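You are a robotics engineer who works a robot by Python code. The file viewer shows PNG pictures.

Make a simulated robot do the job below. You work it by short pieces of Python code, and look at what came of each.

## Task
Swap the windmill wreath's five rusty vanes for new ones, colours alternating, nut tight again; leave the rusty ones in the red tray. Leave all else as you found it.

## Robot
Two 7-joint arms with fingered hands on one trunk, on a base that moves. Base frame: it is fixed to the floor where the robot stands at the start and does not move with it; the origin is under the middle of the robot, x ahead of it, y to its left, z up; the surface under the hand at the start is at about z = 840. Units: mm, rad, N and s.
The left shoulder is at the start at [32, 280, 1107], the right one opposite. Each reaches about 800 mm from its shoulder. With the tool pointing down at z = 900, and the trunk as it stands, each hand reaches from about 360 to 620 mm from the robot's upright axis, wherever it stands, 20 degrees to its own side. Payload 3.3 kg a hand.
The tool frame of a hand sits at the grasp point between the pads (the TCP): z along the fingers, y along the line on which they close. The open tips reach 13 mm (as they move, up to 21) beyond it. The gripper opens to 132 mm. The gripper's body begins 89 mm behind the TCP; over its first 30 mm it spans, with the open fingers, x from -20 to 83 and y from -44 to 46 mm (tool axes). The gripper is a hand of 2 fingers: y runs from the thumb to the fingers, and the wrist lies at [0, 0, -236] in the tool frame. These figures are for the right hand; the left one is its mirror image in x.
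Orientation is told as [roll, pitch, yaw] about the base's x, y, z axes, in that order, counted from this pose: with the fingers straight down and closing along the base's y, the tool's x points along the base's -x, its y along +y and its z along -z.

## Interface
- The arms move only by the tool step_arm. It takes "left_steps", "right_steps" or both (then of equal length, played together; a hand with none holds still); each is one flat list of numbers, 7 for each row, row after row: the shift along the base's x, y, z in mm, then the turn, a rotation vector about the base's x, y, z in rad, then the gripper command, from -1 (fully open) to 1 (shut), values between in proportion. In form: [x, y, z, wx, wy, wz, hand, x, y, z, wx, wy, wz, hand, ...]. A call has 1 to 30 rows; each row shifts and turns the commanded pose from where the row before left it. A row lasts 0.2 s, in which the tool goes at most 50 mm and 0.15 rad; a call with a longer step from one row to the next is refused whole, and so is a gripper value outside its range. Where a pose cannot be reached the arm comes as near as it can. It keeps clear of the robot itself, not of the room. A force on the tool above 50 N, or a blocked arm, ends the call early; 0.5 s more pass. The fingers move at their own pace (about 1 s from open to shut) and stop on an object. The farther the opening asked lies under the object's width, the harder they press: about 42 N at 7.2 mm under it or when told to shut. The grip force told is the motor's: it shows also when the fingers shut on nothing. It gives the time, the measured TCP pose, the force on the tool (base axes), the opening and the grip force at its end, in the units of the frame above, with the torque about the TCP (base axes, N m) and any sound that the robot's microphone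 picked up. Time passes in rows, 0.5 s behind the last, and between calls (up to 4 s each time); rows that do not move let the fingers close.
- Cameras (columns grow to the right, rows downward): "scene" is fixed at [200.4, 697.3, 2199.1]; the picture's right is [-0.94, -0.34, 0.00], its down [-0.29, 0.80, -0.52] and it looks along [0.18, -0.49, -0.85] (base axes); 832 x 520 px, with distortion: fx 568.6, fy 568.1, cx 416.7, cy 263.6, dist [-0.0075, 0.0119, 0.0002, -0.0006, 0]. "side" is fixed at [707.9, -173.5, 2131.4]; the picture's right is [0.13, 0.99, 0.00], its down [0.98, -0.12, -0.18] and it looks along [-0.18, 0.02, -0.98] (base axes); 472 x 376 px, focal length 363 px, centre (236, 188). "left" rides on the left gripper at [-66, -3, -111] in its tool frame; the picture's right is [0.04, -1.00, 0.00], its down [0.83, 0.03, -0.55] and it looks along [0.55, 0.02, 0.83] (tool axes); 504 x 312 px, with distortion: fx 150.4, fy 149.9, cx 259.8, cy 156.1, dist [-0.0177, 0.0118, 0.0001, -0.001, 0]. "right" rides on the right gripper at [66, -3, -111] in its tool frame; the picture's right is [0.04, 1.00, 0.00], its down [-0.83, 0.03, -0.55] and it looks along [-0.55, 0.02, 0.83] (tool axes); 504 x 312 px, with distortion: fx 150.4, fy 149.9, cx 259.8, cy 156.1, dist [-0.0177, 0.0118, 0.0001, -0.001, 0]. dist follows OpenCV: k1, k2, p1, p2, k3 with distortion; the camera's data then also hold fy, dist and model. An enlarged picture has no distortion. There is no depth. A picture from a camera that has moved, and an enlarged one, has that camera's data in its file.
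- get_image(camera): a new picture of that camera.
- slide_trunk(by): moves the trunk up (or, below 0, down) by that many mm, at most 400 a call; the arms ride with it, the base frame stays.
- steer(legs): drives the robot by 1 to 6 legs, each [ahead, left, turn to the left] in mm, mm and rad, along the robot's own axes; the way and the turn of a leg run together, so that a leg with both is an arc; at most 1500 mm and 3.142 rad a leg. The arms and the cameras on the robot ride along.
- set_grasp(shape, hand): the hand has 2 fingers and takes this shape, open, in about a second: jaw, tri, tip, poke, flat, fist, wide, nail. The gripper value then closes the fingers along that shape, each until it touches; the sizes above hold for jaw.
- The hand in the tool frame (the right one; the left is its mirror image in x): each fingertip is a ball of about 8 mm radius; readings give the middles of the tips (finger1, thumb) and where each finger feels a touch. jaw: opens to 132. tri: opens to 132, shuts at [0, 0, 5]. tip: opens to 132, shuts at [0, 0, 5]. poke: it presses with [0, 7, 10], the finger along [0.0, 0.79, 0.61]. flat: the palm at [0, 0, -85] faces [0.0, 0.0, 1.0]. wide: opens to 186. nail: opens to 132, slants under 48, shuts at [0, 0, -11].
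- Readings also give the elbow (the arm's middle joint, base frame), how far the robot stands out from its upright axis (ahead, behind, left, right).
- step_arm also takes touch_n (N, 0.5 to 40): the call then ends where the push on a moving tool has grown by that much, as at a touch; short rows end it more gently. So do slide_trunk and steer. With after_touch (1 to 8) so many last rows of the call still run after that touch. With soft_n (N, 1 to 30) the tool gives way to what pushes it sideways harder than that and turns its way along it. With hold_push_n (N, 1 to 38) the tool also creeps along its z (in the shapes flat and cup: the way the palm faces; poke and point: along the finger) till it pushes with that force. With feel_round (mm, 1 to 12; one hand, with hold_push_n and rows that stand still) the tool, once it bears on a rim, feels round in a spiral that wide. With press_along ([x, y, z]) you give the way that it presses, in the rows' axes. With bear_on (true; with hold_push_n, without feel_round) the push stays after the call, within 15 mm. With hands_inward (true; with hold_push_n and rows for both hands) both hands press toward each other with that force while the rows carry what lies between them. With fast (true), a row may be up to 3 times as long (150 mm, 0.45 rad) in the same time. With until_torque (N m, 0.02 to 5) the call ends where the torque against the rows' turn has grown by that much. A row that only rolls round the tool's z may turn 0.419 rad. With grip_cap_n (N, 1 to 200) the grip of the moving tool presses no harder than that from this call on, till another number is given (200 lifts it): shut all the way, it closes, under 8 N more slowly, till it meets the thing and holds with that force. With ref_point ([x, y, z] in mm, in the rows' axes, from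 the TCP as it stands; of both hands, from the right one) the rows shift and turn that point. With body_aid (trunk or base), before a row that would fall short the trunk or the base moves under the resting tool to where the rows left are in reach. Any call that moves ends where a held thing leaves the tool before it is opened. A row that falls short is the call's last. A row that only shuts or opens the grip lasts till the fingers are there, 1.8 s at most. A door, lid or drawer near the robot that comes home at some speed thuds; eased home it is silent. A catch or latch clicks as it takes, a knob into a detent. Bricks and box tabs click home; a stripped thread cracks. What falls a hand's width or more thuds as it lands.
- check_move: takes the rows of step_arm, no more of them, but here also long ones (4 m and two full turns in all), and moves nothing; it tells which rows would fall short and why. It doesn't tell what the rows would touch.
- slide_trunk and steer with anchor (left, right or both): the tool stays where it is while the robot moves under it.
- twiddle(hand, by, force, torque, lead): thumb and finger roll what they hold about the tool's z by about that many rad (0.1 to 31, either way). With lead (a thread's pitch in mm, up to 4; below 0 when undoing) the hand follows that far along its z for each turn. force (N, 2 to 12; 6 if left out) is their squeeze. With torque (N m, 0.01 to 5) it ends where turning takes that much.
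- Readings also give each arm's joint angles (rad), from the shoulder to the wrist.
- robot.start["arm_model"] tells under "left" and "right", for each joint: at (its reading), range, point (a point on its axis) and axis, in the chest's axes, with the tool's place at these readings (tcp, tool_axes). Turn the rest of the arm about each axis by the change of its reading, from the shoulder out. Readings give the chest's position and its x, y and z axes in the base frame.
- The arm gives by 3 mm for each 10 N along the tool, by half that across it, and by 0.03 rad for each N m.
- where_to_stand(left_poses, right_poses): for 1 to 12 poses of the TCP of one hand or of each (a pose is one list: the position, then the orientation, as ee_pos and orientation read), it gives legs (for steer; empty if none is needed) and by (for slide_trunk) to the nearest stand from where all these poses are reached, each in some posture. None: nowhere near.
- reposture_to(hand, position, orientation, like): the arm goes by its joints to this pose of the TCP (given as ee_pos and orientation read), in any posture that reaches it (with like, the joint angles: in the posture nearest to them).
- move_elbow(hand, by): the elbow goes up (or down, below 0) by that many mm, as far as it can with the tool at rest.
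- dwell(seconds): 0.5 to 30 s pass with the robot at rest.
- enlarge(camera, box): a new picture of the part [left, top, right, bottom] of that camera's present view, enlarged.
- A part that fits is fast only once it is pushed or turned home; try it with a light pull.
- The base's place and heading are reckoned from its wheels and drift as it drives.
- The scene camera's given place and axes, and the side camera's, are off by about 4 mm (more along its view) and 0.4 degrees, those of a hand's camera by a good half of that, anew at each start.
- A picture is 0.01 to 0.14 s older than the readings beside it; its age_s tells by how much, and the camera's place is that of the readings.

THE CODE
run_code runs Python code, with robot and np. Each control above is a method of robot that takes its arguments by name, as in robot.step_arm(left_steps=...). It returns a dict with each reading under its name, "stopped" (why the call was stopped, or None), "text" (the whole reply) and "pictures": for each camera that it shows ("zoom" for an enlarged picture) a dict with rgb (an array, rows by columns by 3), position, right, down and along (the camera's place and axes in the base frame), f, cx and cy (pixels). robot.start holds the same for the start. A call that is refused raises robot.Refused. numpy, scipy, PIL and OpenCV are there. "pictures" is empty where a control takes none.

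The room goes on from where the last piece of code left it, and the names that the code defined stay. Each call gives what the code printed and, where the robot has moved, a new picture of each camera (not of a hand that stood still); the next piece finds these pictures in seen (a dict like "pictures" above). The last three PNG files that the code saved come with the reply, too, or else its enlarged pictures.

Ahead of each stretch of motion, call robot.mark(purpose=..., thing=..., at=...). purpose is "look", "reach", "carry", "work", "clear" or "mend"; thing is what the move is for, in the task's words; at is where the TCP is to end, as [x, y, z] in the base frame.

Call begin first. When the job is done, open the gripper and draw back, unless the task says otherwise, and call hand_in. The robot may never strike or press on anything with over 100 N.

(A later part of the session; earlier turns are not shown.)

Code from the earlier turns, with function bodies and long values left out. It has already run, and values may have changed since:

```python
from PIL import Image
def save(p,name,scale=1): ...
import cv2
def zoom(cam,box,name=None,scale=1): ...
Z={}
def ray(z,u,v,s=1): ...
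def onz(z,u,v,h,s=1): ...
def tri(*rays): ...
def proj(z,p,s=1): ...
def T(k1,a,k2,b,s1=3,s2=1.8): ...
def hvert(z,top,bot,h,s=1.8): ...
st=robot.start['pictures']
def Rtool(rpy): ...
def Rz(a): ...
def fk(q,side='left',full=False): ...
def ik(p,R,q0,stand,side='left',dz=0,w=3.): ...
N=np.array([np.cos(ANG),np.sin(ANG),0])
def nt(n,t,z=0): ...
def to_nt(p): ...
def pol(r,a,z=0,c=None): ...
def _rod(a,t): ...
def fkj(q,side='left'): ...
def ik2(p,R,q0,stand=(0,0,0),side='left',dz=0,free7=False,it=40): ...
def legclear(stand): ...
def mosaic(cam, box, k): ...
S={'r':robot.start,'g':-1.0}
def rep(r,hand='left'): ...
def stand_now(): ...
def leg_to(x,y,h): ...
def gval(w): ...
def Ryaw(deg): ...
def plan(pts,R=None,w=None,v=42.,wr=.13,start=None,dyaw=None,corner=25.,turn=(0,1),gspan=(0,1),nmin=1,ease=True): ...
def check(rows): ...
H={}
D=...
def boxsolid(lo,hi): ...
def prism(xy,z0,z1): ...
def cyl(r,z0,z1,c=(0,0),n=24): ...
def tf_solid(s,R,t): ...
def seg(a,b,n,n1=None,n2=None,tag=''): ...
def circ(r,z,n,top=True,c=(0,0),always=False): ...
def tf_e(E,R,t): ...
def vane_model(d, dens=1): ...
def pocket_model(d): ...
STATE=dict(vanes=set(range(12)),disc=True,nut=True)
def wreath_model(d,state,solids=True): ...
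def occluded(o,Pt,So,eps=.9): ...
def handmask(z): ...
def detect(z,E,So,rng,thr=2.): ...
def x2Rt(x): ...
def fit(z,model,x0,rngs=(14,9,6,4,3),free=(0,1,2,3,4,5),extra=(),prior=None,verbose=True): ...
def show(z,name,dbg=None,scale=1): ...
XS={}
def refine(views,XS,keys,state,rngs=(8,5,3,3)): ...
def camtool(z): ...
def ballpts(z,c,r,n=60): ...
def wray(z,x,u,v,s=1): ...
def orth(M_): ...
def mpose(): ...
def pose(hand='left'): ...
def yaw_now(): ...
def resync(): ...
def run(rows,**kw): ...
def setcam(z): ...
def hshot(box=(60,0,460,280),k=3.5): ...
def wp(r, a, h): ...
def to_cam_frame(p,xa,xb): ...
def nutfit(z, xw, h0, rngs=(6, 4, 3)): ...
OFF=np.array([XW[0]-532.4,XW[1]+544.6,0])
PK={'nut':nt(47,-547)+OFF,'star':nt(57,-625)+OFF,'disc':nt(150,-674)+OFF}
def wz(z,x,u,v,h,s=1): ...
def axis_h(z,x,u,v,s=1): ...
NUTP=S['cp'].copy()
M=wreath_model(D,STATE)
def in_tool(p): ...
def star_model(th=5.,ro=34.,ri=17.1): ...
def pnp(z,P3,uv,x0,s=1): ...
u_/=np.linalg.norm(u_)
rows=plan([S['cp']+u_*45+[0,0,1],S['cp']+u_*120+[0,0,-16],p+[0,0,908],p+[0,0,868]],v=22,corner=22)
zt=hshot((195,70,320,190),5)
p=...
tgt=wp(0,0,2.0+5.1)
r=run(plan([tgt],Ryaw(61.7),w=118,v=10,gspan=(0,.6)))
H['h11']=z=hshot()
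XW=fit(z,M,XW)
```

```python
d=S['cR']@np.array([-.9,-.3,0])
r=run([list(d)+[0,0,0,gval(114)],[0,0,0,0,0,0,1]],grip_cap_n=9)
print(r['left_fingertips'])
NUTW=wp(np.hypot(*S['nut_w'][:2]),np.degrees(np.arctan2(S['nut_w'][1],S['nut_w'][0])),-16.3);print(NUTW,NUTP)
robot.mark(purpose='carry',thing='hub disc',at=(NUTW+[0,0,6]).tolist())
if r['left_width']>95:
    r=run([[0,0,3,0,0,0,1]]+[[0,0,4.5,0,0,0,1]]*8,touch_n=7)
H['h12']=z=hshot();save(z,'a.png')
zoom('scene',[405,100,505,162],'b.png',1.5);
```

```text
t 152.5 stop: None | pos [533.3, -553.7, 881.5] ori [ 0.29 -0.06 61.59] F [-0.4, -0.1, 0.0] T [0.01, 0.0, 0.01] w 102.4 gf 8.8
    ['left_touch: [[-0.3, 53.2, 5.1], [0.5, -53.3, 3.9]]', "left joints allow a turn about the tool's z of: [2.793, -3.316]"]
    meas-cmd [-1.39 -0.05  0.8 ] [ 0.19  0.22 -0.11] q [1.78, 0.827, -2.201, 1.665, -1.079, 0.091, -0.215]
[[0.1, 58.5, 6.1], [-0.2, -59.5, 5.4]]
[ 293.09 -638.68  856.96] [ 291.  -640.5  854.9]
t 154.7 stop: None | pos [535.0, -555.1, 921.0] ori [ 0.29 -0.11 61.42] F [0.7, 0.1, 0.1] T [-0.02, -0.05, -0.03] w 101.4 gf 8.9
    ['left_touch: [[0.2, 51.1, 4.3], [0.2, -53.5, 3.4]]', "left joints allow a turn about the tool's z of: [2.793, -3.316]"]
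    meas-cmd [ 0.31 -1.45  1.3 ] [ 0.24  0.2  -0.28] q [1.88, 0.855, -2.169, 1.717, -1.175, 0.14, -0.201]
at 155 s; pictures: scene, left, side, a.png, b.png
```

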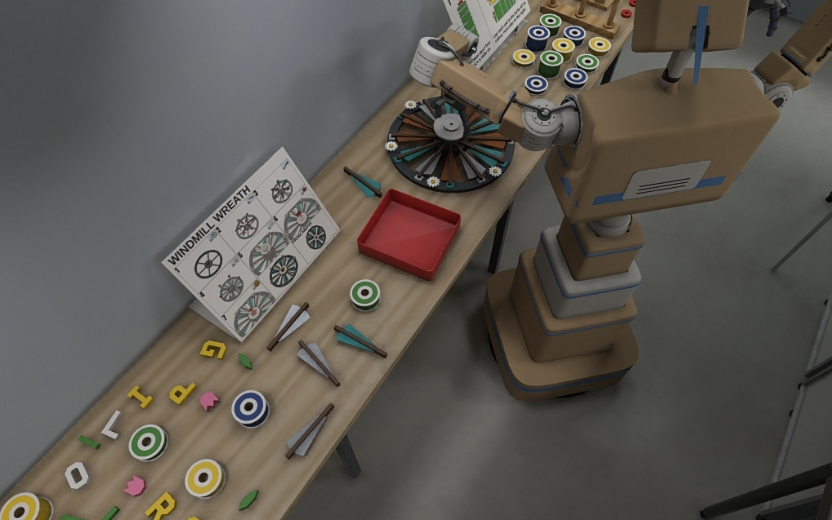

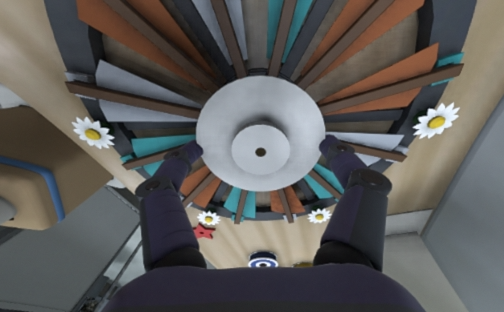

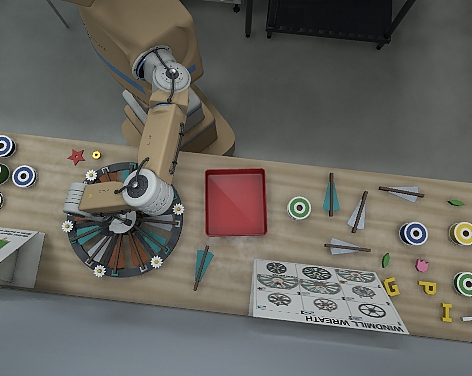

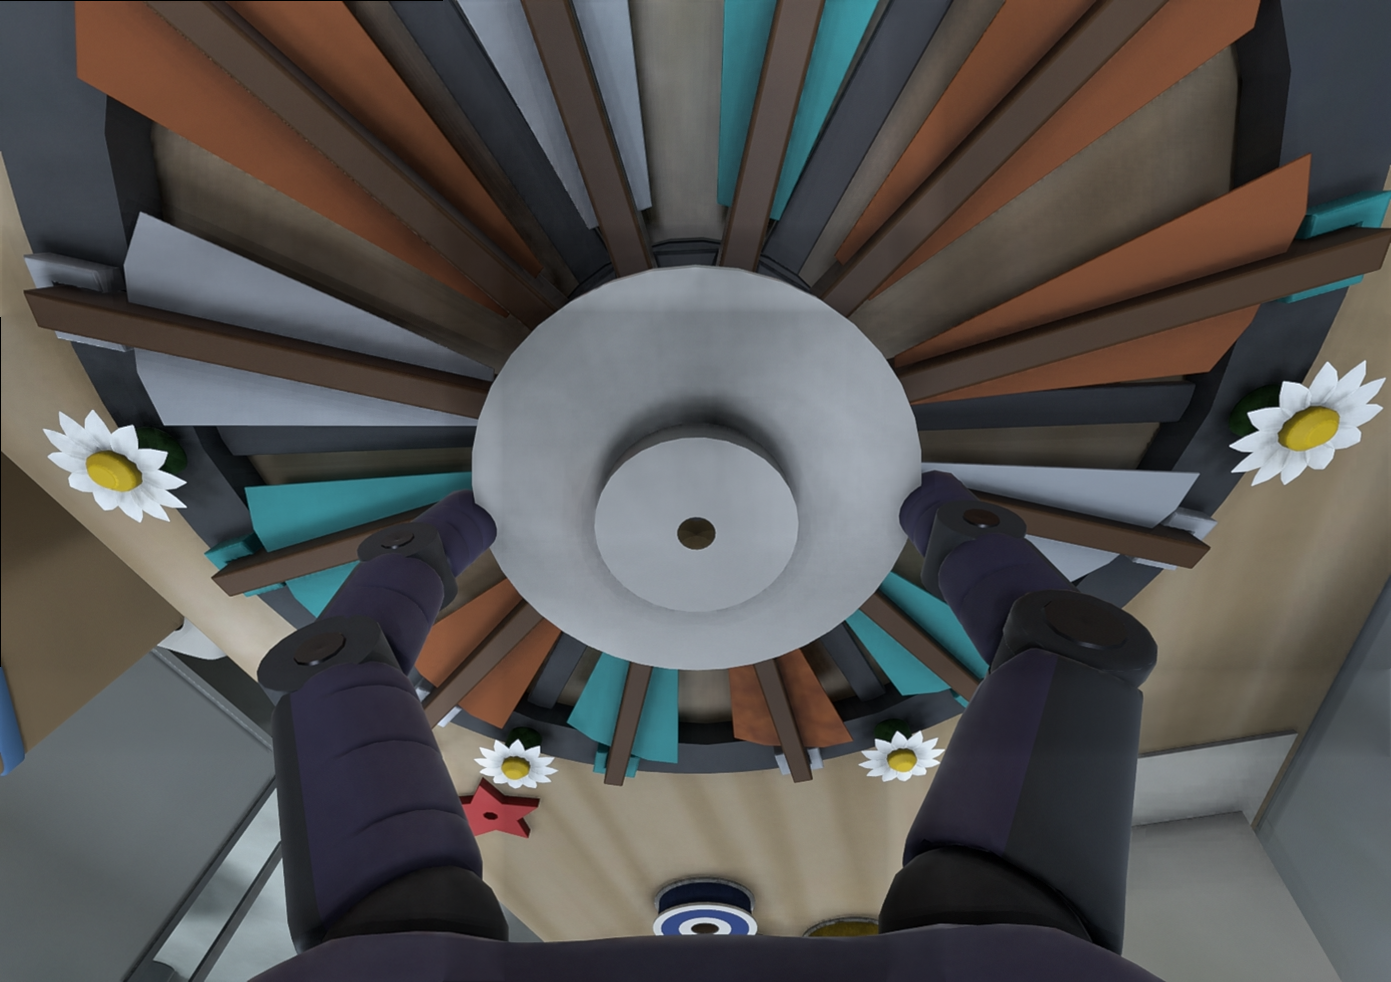

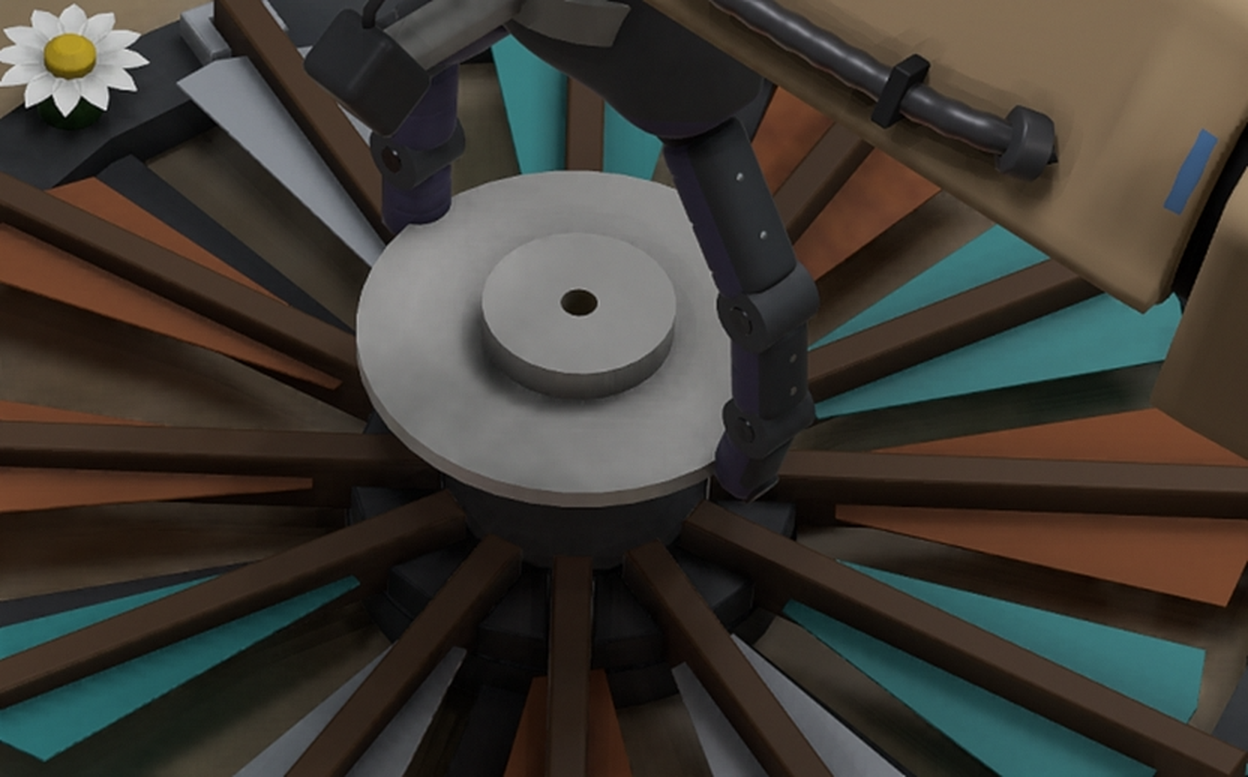

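```python
STATE['disc']=False
_wm=wreath_model
M=wreath_model(D,STATE)
def disc_model():
    return np.vstack([circ(54.93,4.6,72),circ(54.93,0,72,False),circ(24,14,36),circ(4.65,14,16,always=True)]),[cyl(54.6,0,4.6),cyl(23.7,4.6,14)]
MD=disc_model()
xd=fit(z,MD,np.r_[S['cp']+[0,0,-6.2],0,0,0],free=(0,1,2,3,4),rngs=(8,5,3));print('disc in tool',in_tool(xd[:3]))
def solids_of(model,x): R,t=x2Rt(x);return [tf_solid(s,R,t) for s in model[1]]
xx=fit(z,M,XW,extra=solids_of(MD,xd))
DP=np.array([292.3,-639.3,0])-N*4
rows=plan([DP+[0,0,922],DP+[0,0,890]],Ryaw(35),v=32,corner=25,turn=(.05,.85));check(rows)
r=run(rows)
H['h13']=z=hshot();xd=fit(z,MD,np.r_[S['cp']+[0,0,-6.2],0,0,0],free=(0,1,2,3,4),rngs=(8,5,3));XW=fit(z,M,XW,extra=solids_of(MD,xd));show(z,'a.png')
R_,t_=x2Rt(XW);print('disc in wreath frame',R_.T@(xd[:3]-t_),'nut',S['nut_w'])
```

```text
fit [ 535.42 -553.23  912.62] [-0.72  0.2   0.  ] n 100 med 0.33 inl 0.95
disc in tool [-0.72 -0.44  7.08]
fit [ 534.09 -554.24  873.13] [ -0.23  -0.2  -13.31] n 665 med 0.17 inl 0.93
check 11 every row is in reach
left fingertips at the last pose, as now bent (base frame): [[255.0, -592.0, 884.0], [323.0, -689.0, 884.0]]
t 158.0 stop: None | pos [287.9, -638.4, 888.4] ori [ 0.11 -0.11 35.07] F [-0.8, 0.1, -0.7] T [-0.01, -0.01, -0.01] w 101.4 gf 9.1
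    ['left_touch: [[0.0, 51.3, 6.9], [0.5, -54.4, 3.9]]', "left joints allow a turn about the tool's z of: [3.316, -2.967]"]
    meas-cmd [-0.51 -0.03 -1.6 ] [ 0.16 -0.03  0.07] q [1.71, 0.185, -2.016, 1.84, -1.133, 0.01, 0.133]
fit [ 289.19 -638.44  882.89] [-0.61  0.56  0.  ] n 103 med 0.34 inl 0.85
fit [ 533.4  -553.73  874.65] [ -0.17   0.24 -13.44] n 89 med 0.38 inl 0.87
disc in wreath frame [-217.87 -139.18    6.98] nut [-215.88 -138.33  -16.3 ]
at 158 s; pictures: scene, left, side, a.png
```

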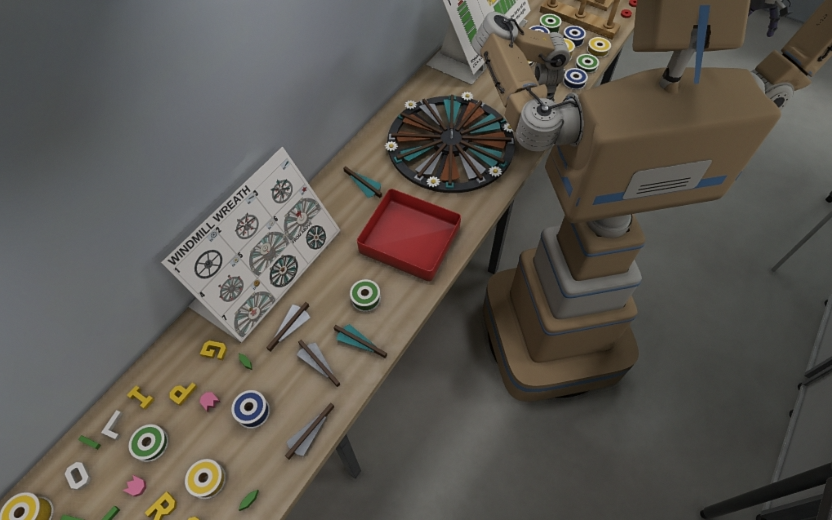

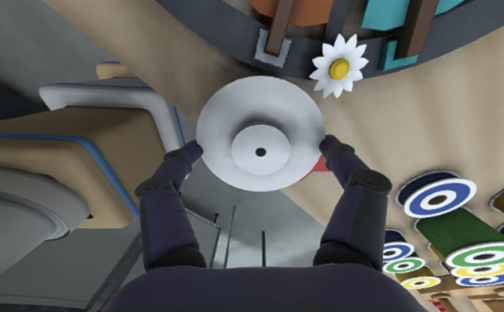

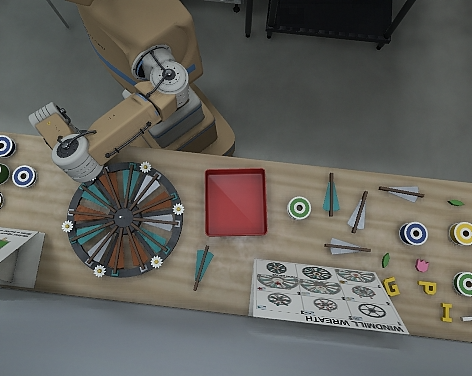

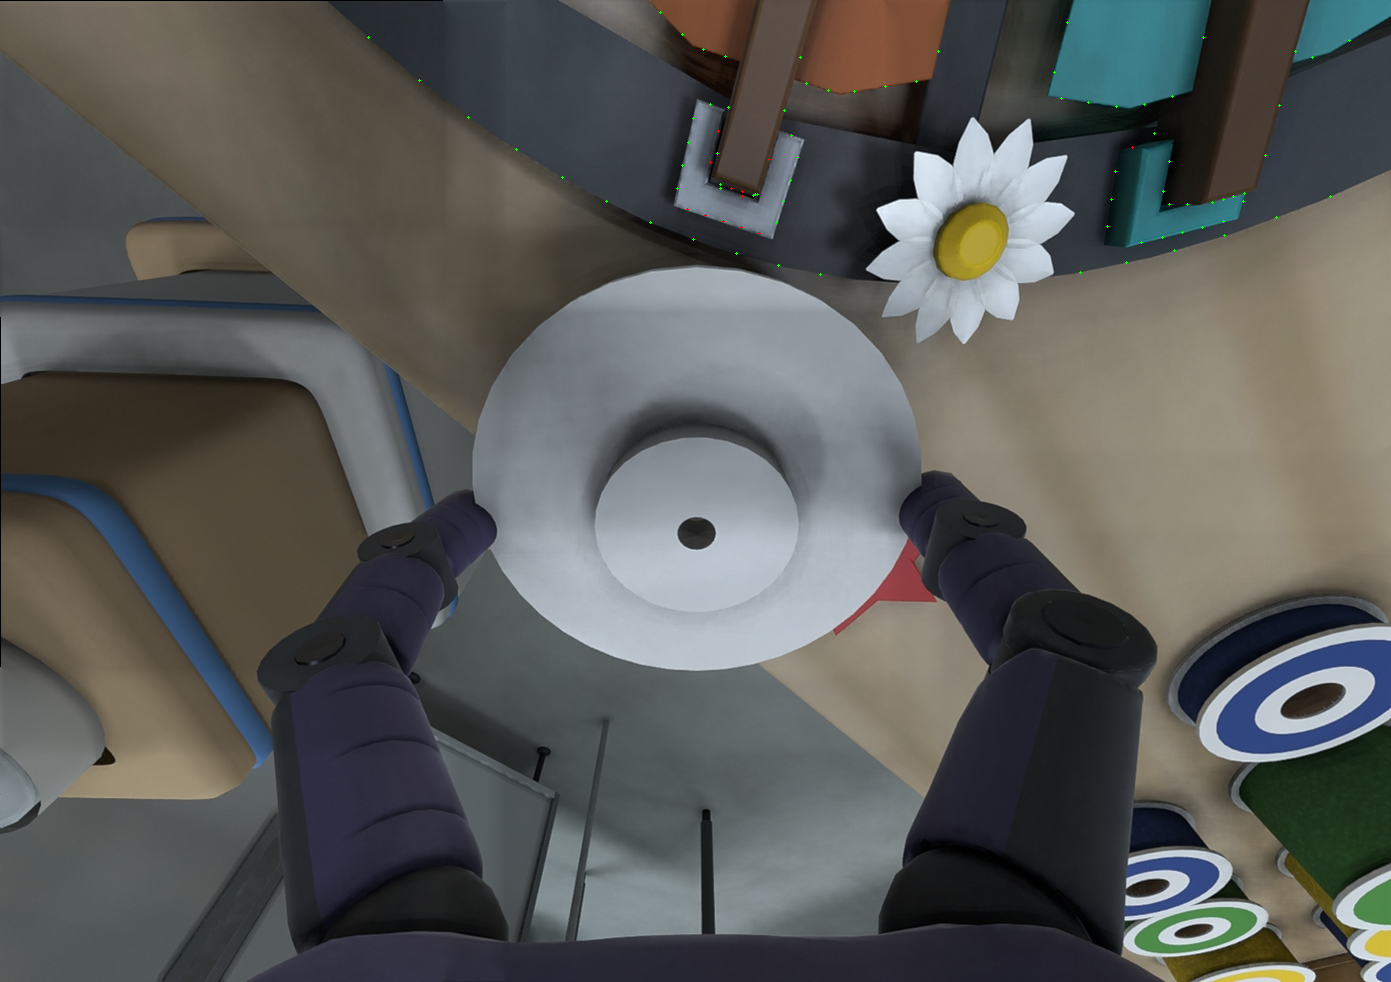

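```python
d=-N*1.5
r=run([list(d*.6)+[-7,0,0,0,1]][:0]+[[d[0],d[1],-8,0,0,0,1],[0,0,-10,0,0,0,1]])
r=run([[0,0,-2.5,0,0,0,1]]*5,touch_n=2)
H['h14']=z=hshot();xd=fit(z,MD,np.r_[S['cp']+[0,0,-7],0,0,0],free=(0,1,2,3,4),rngs=(8,5,3));xx=fit(z,M,XW,extra=solids_of(MD,xd))
R_,t_=x2Rt(xx);print('disc in wreath frame',R_.T@(xd[:3]-t_),'nut',S['nut_w'])
zh1=zoom('side',[92,194,152,242],'a.png',2.5);zh2=zoom('scene',[412,113,492,163],'b.png',1.5)
```

```text
t 158.8 stop: None | pos [286.7, -639.2, 871.1] ori [ 0.23 -0.11 35.07] F [-0.8, -1.0, 0.0] T [0.01, -0.03, -0.02] w 101.4 gf 9.1
    ['left_touch: [[0.0, 52.0, 4.7], [0.0, -53.8, 3.3]]', "left joints allow a turn about the tool's z of: [3.316, -2.967]"]
    meas-cmd [-0.25 -1.17 -0.9 ] [0.25 0.04 0.07] q [1.667, 0.171, -2.037, 1.805, -1.112, -0.021, 0.112]
t 160.5 stop: stopped in row 5 (left hand): the force on the tool changed by as much as was asked; the commanded pose now lies on the row's line, as far along as the tool got | pos [288.5, -638.8, 861.9] ori [ 0.11 -0.11 35.07] F [0.1, -0.3, 1.3] T [0.01, 0.0, 0.01] w 101.6 gf 8.3
    ['left_touch: [[-0.2, 53.2, 5.3], [-0.1, -53.8, 3.6]]', "left joints allow a turn about the tool's z of: [3.316, -2.967]", "stopped in row 5 (left hand): the force on the tool changed by as much as was asked; the commanded pose now lies on the row's line, as far along as the tool got"]
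fit [ 289.28 -638.72  855.09] [-0.09  0.07  0.  ] n 106 med 0.36 inl 0.76
fit [ 534.09 -553.27  872.87] [  0.1    0.38 -13.38] n 72 med 0.48 inl 0.78
disc in wreath frame [-218.27 -139.78  -19.24] nut [-215.88 -138.33  -16.3 ]
at 160 s; pictures: scene, left, side, a.png, b.png
```

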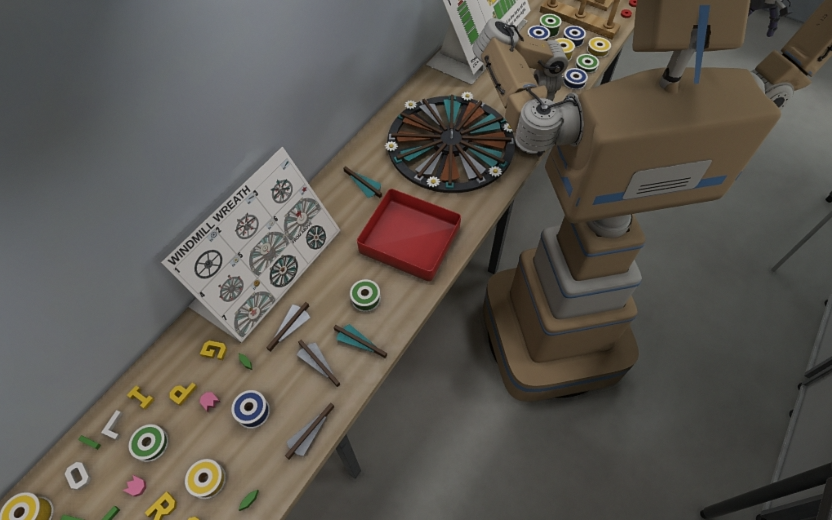

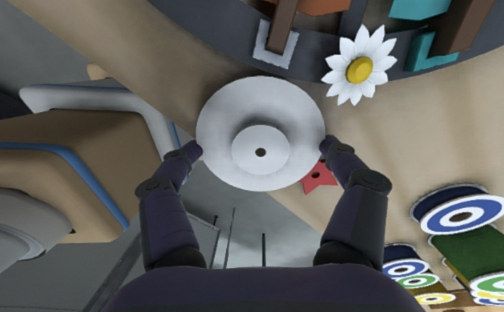

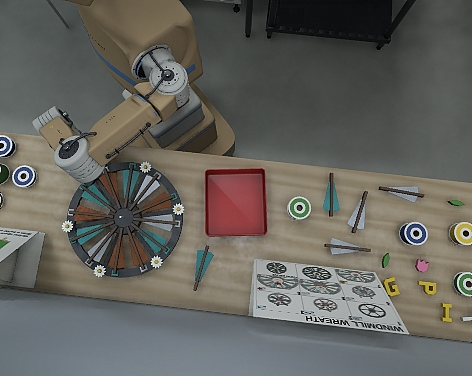

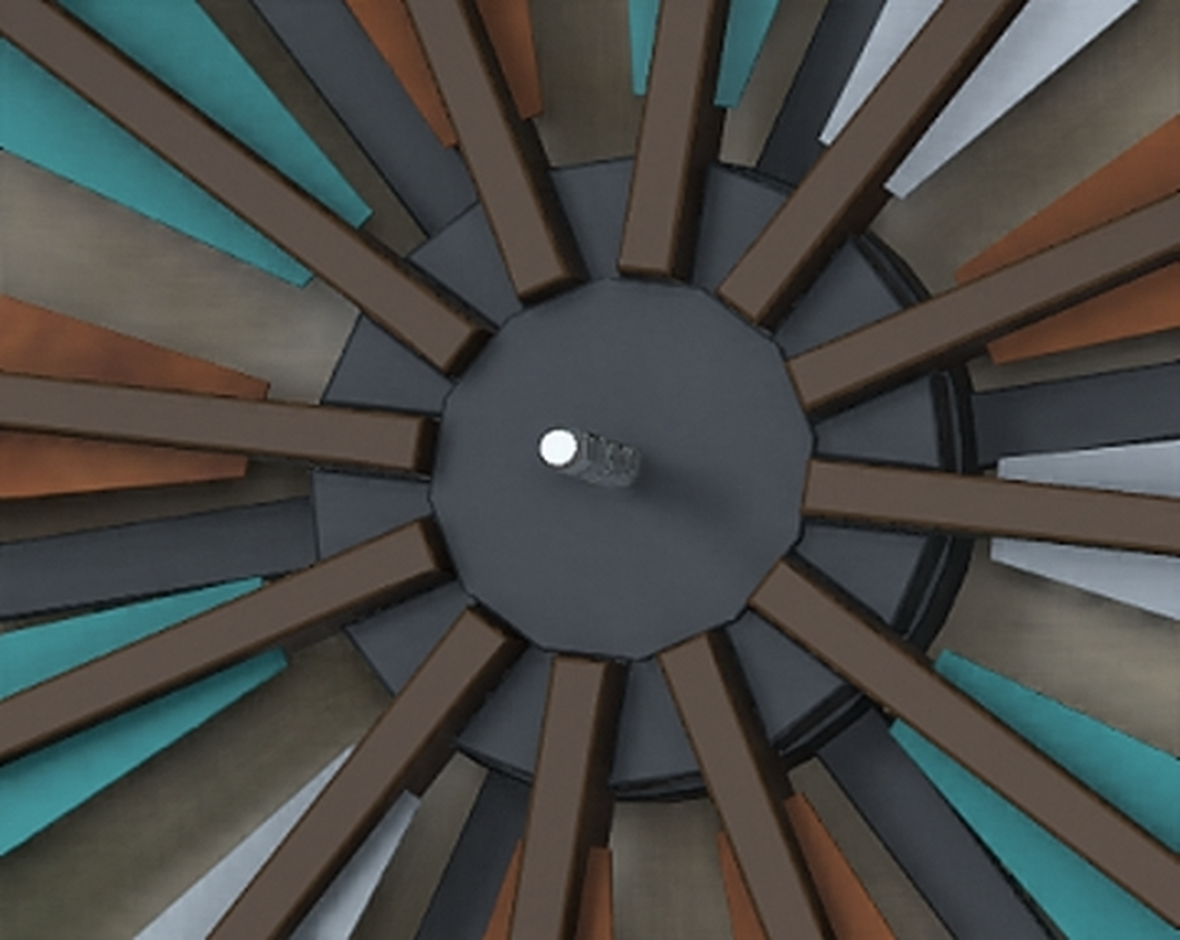

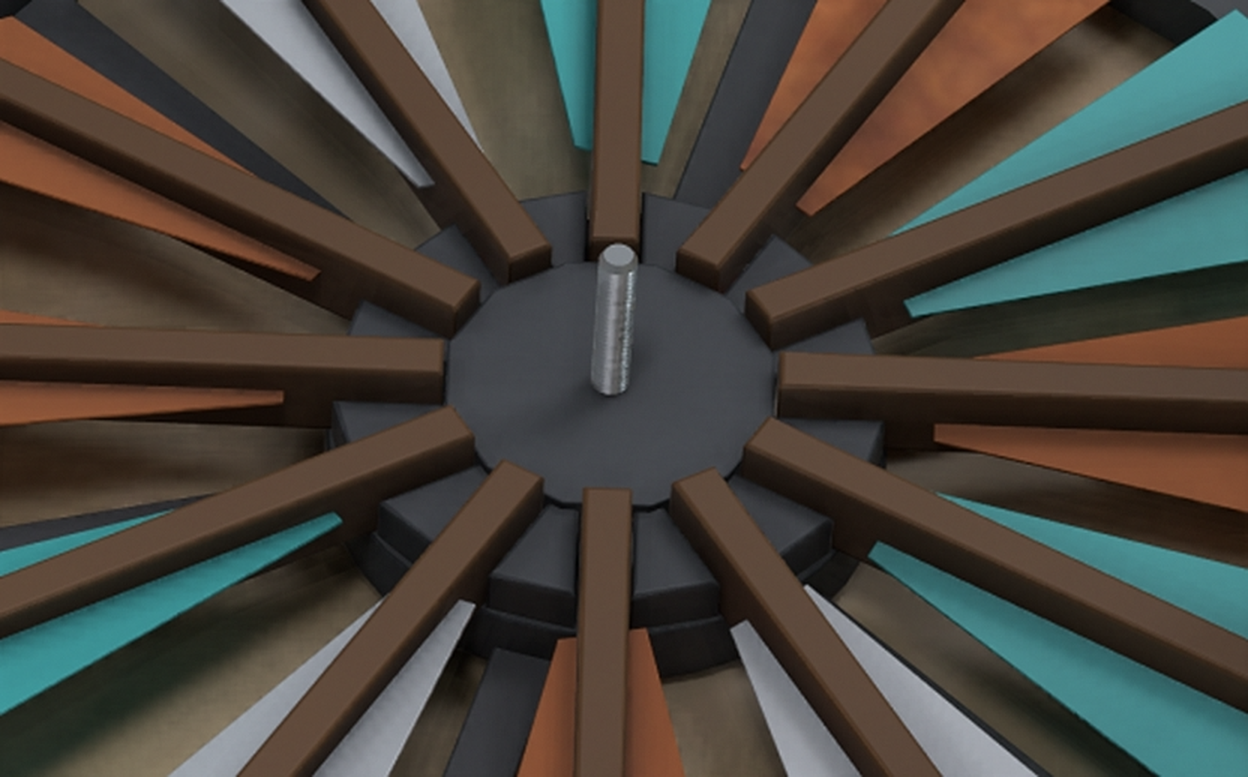

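```python
DISCP=S['cp'].copy()
XW=np.array([534.2,-554.0,873.4,0,0,np.radians(-13.3)])
robot.mark(purpose='clear',thing='hub disc',at=(S['cp']+[0,0,55]).tolist())
g=gval(126);run([[0,0,0,0,0,0,g],[0,0,10,0,0,0,g],[0,0,25,0,0,0,g],[0,0,25,0,0,0,g]])
SG=82.   # grip point along the stick, from its inner end
def vane_x(k,xw=None):
    xw=XW if xw is None else xw;R,t=x2Rt(xw);return np.r_[t+R@Rz(k*np.pi/6)@[D['ro']-D['L'],0,0],xw[3:5],xw[5]+k*np.pi/6]
def vpt(xv,s,h=0): R,t=x2Rt(xv);return t+R@[s,0,h]
tgt=vpt(vane_x(4),SG)
robot.mark(purpose='reach',thing='rusty vane',at=(tgt+[0,0,0]).tolist())
rep(robot.set_grasp(shape='nail',hand='left'));S['g']=-1
rows=plan([tgt+[-20,-12,62],tgt+[0,0,26]],Ryaw(106.7),w=20,corner=35,turn=(0,.9),gspan=(0,.8));check(rows)
r=run(rows);print(r['left_fingertips'])
H['v1']=z=hshot();xx=fit(z,M,XW);show(z,'a.png')
def zoom_at(cam,p,w,name=None,scale=1.5):
    uv=proj(st[cam],np.asarray(p)-OFF);h=w*(520/832 if cam=='scene' else 376/472)
    return zoom(cam,[uv[0]-w/2,uv[1]-h/2,uv[0]+w/2,uv[1]+h/2],name,scale)
zs=zoom_at('scene',S['cp'],70,'b.png')
zt=hshot((205,115,310,180),6);save(zt,'c.png',2)
```

```text
t 162.6 stop: None | pos [287.5, -637.6, 924.5] ori [ 0.11  0.   35.07] F [-0.9, -0.1, -0.9] T [-0.01, -0.02, 0.0] w 128.0 gf 0.2
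    ["left joints allow a turn about the tool's z of: [3.316, -2.793]"]
    meas-cmd [-1.   1.2  2.6] [-0.07  0.09  0.  ] q [1.778, 0.206, -1.95, 1.895, -1.19, 0.075, 0.169]
t 163.5 stop: None | pos [287.5, -637.7, 924.2] ori [ 0.11 -0.17 34.89] F [0.3, 0.4, 0.6] T [0.0, 0.02, -0.01] w 131.8 gf 0.1
check 13 every row is in reach
left fingertips at the last pose, as now bent (base frame): [[428.0, -464.0, 895.0], [571.0, -421.0, 895.0]]
t 166.6 stop: None | pos [499.8, -443.0, 898.2] ori [  0.     0.   106.57] F [-0.5, 0.4, 0.2] T [0.0, -0.01, -0.01] w 20.2 gf 0.1
    ["left joints allow a turn about the tool's z of: [3.665, -2.269]"]
    meas-cmd [-0.92 -0.59 -1.2 ] [-0.   -0.   -0.13] q [1.782, 1.234, -2.08, 2.155, -1.264, -0.122, 0.637]
[[-0.5, 17.5, -11.0], [-0.1, -18.5, -12.4]]
fit [ 535.07 -554.26  874.79] [ -0.03  -0.02 -13.26] n 856 med 0.3 inl 0.9
at 167 s; pictures: scene, left, side, a.png, b.png, c.png
```

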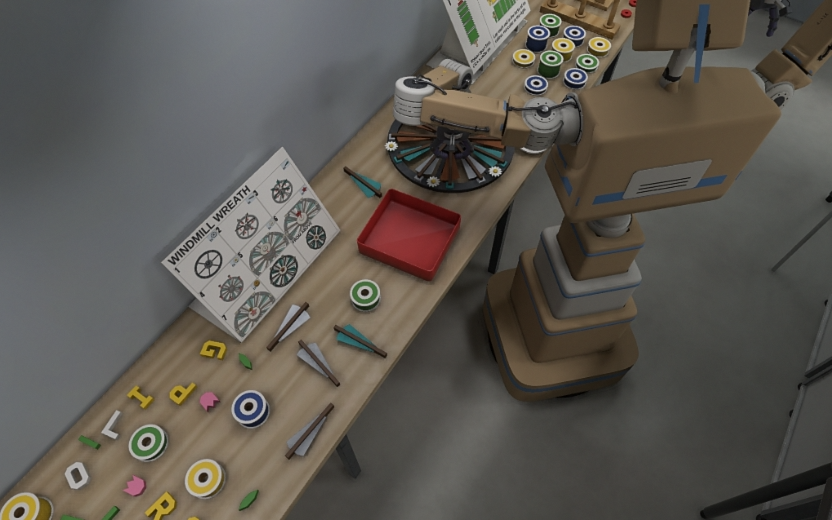

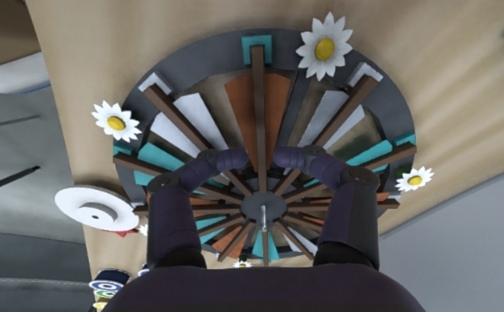

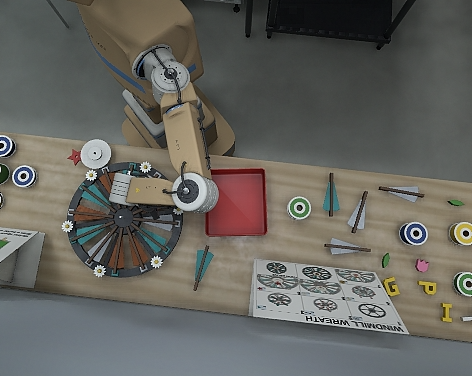

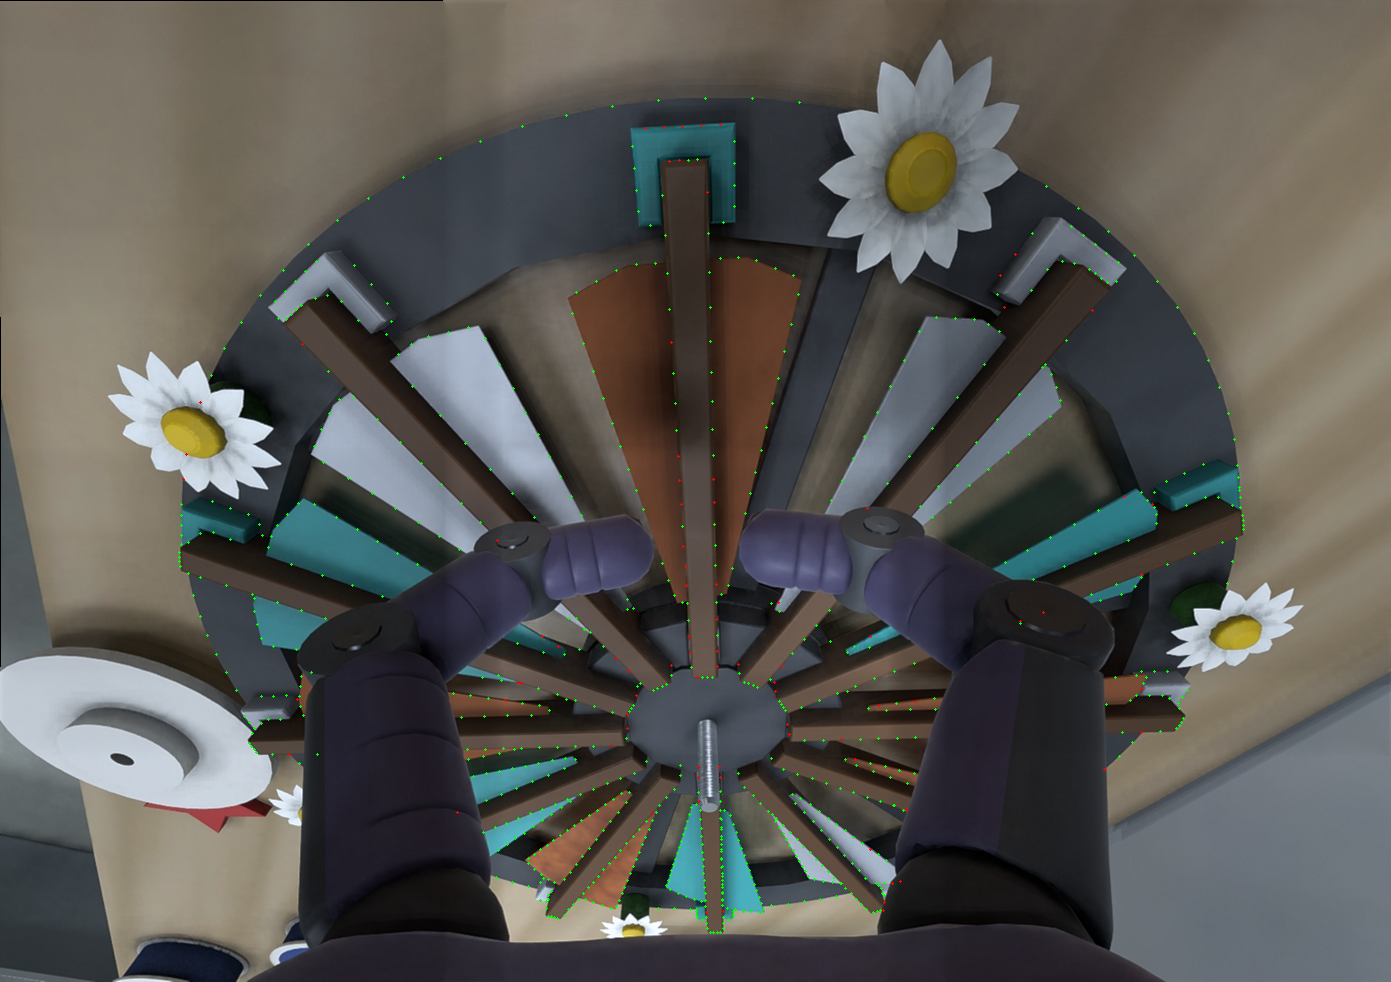

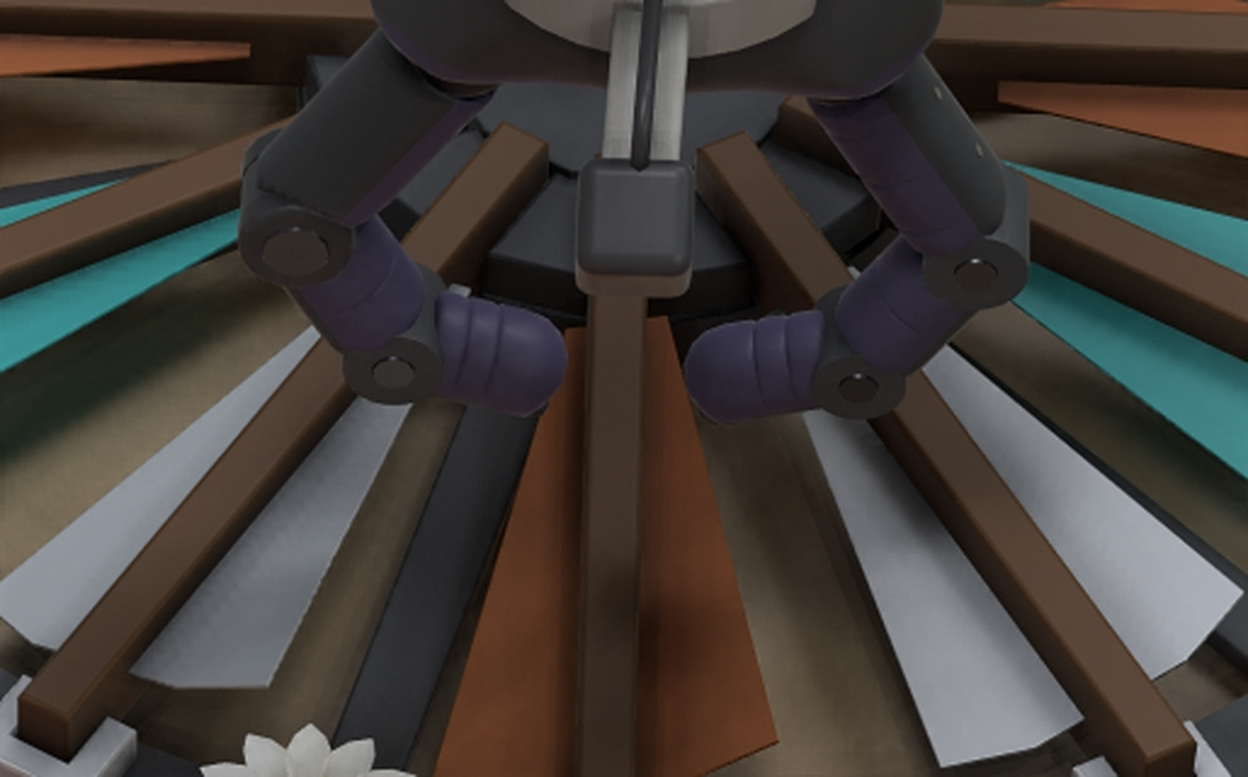

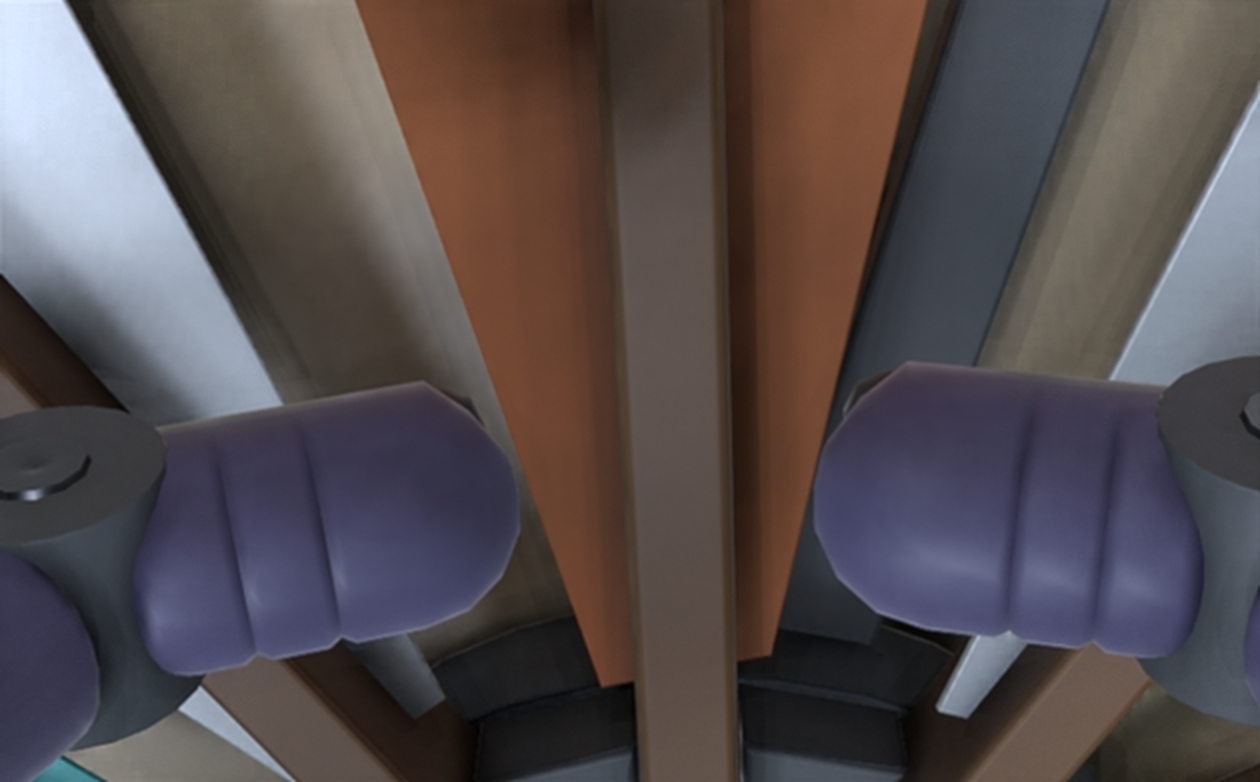

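```python
def tool_ray(z,u,v,s=1):
    o,d=ray(z,u,v,s);return z['R'].T@(o-z['tcp']),z['R'].T@d
def onx(z,u,v,x,s=1):
    o,d=tool_ray(z,u,v,s);return o+d*(x-o[0])/d[0]
setcam(H['h5'])
for nm,z,pts in (('tip22',H['h5'],[(533,521),(826,519)]),('tip54',H['h8'],[(476,528),(890,522)]),('nail20',H['v1'],[(511,540),(880,524)])):
    print(nm,z['tips'],[onx(z,*p,-10) for p in pts])
# two views of the knuckles and nail corners
def sc_tool_ray(u,v,s=1.5):
    o,d=wray(zs,XS['scene'],u,v,s);R,t=x2Rt(xx);return S['cR'].T@(R@o+t-S['cp']),S['cR'].T@(R@d)
print('knuckle +y',tri(tool_ray(H['v1'],511,540),sc_tool_ray(857,388)),'knuckle -y',tri(tool_ray(H['v1'],880,524),sc_tool_ray(393,372)))
print('nail +y',tri(tool_ray(zt,470,398,2),sc_tool_ray(706,417)),'nail -y',tri(tool_ray(zt,860,388,2),sc_tool_ray(541,412)))
im=cv2.resize(zs['rgb'][170:310,270:570],None,fx=5,fy=5,interpolation=cv2.INTER_CUBIC);im=(255*(im/255.)**.6).astype(np.uint8)
for f_ in ([0,17.8,-11.6],[0,-18.4,-11.8]):
    c_=to_cam_frame(S['cp']+S['cR']@f_,xx,XS['scene'])
    for p in (ballpts(zs,c_,8)-[270,170])*5: cv2.circle(im,(int(p[0]),int(p[1])),1,(0,255,0),-1)
Image.fromarray(im).save('a.png')
im=cv2.resize(zt['rgb'],None,fx=2,fy=2,interpolation=cv2.INTER_CUBIC)
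for f_ in ([0,17.8,-11.6],[0,-18.4,-11.8]):
    for p in ballpts(zt,zt['tcp']+zt['R']@f_,8)*2: cv2.circle(im,(int(p[0]),int(p[1])),1,(0,255,0),-1)
Image.fromarray(im).save('b.png')
```

```text
tip22 [[0.5, 19.2, 5.1], [-0.3, -20.2, 4.9]] [array([-10.  ,  34.73, -13.82]), array([-10.  , -27.77, -17.24])]
tip54 [[0.3, 34.7, 4.9], [0.0, -35.9, 5.5]] [array([-10.  ,  46.47, -15.95]), array([-10.  , -40.39, -19.31])]
nail20 [[-0.5, 17.5, -11.0], [-0.1, -18.5, -12.4]] [array([-10.  ,  37.37, -21.25]), array([-10.  , -38.16, -19.96])]
knuckle +y (array([ -8.71,  38.27, -18.92]), [0.16965073478186163, 0.16965073478174825]) knuckle -y (array([ -8.46, -39.15, -17.76]), [0.1724401640763629, 0.17244016407631887])
nail +y (array([-4.17, 13.36, -4.9 ]), [0.38011535027838167, 0.38011535027840415]) nail -y (array([ -3.42, -13.95,  -3.91]), [0.1053408568252081, 0.10534085682521768])
at 167 s; pictures: a.png, b.png
```

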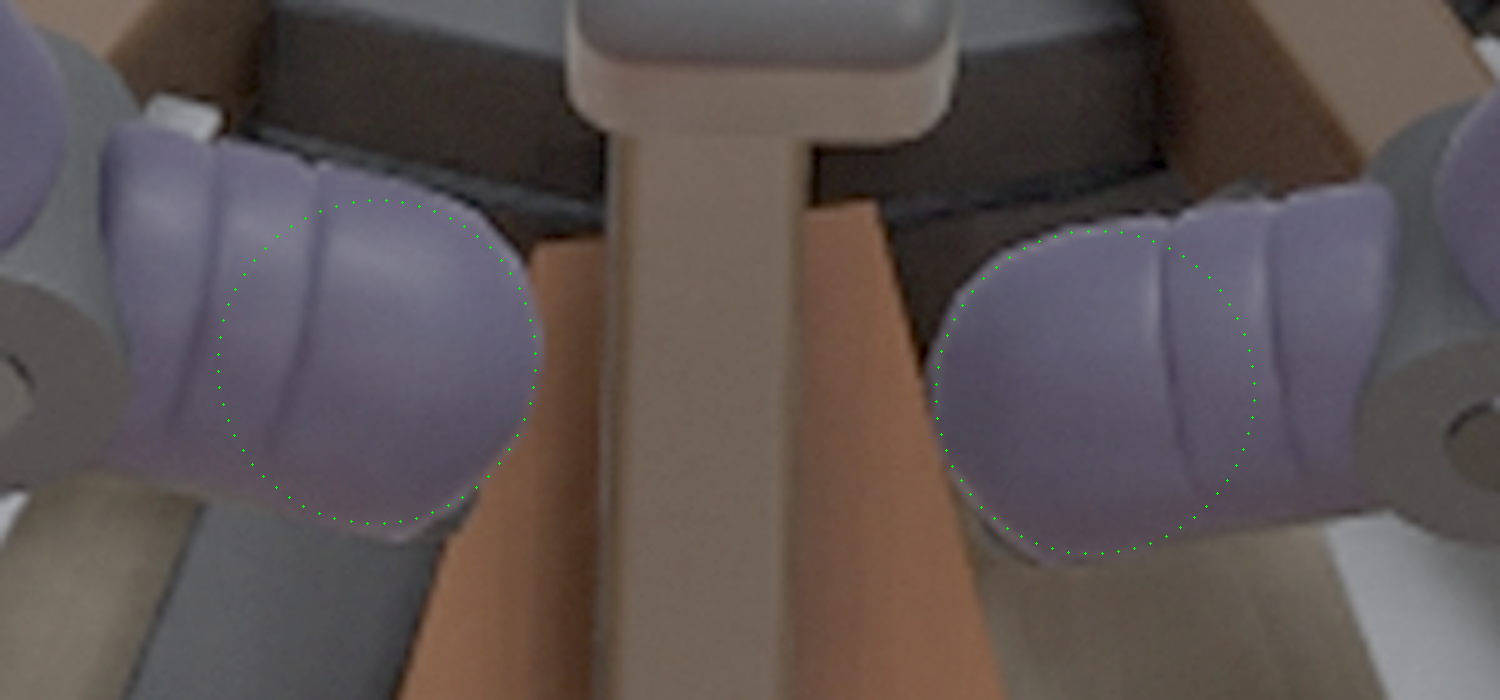

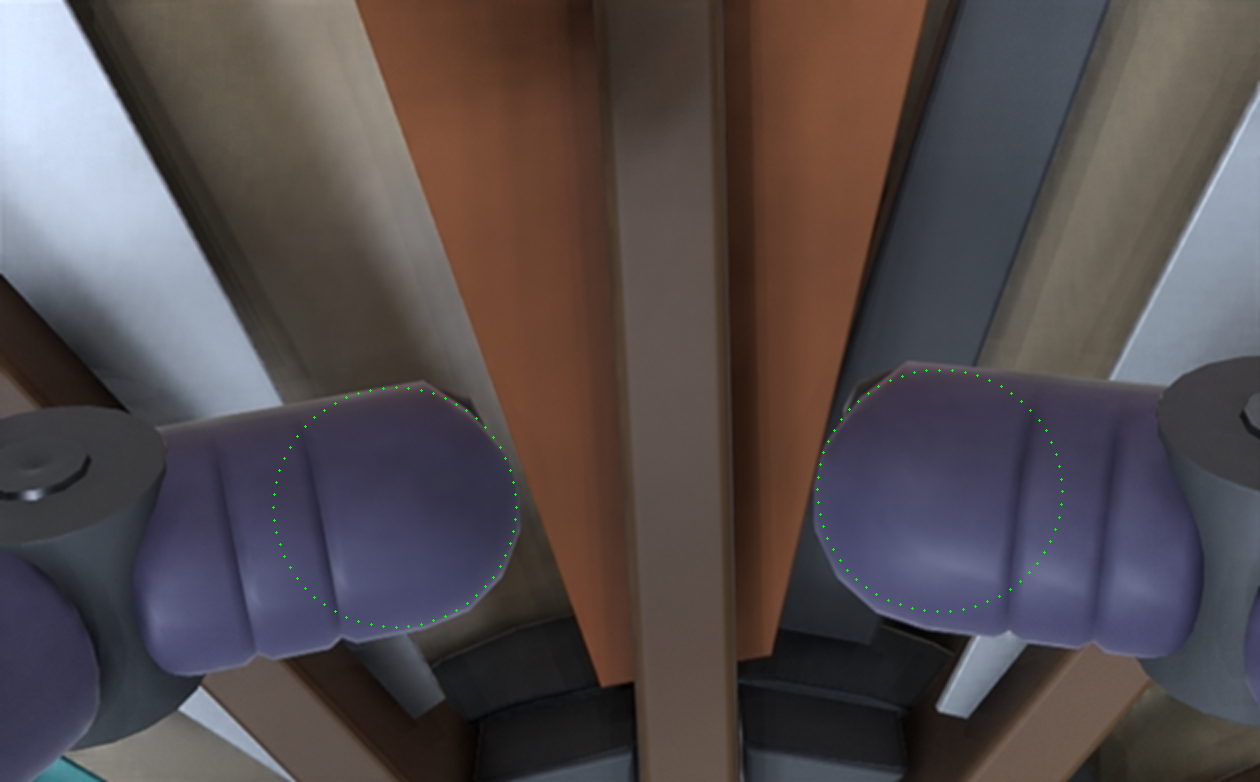

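```python
XW=np.array([534.7,-554.2,874.2,0,0,xx[5]])
ZG=3.8-11.6
def grip_pose(xv,s=None):
    s=SG if s is None else s
    p=vpt(xv,s,0)+[0,0,ZG];return p+S['cR']@np.array([0,.3,0])
tgt=grip_pose(vane_x(4))
robot.mark(purpose='reach',thing='rusty vane',at=tgt.tolist())
r=run(plan([tgt+[0,0,1.5]],Ryaw(np.degrees(XW[5])+120),w=16,v=11))
H['v2']=z=hshot();XW=fit(z,M,XW);MV=vane_model(D,2);xv=fit(z,MV,vane_x(4),rngs=(5,3))
print('grip point in tool',in_tool(vpt(xv,SG)),r['left_fingertips'])
zs=zoom_at('scene',S['cp'],70,'b.png')
zt=hshot((205,115,310,180),6);save(zt,'c.png',2)
```

```text
t 167.9 stop: None | pos [502.0, -442.3, 867.8] ori [  0.     0.   106.57] F [0.0, 0.1, 0.0] T [0.01, -0.01, -0.01] w 16.1 gf 0.2
    ["left joints allow a turn about the tool's z of: [3.491, -2.443]"]
    meas-cmd [ 1.15  0.42 -0.1 ] [-0.    0.   -0.17] q [1.724, 1.199, -2.157, 2.093, -1.145, -0.178, 0.59]
fit [ 534.01 -554.07  873.73] [ -0.03  -0.02 -13.18] n 755 med 0.4 inl 0.84
fit [ 524.15 -520.92  874.02] [ -0.45   0.3  106.84] n 161 med 0.3 inl 0.82
grip point in tool [-0.4   0.36 -5.62] [[-0.3, 15.5, -11.4], [0.1, -16.7, -10.8]]
at 168 s; pictures: scene, left, side, b.png, c.png
```

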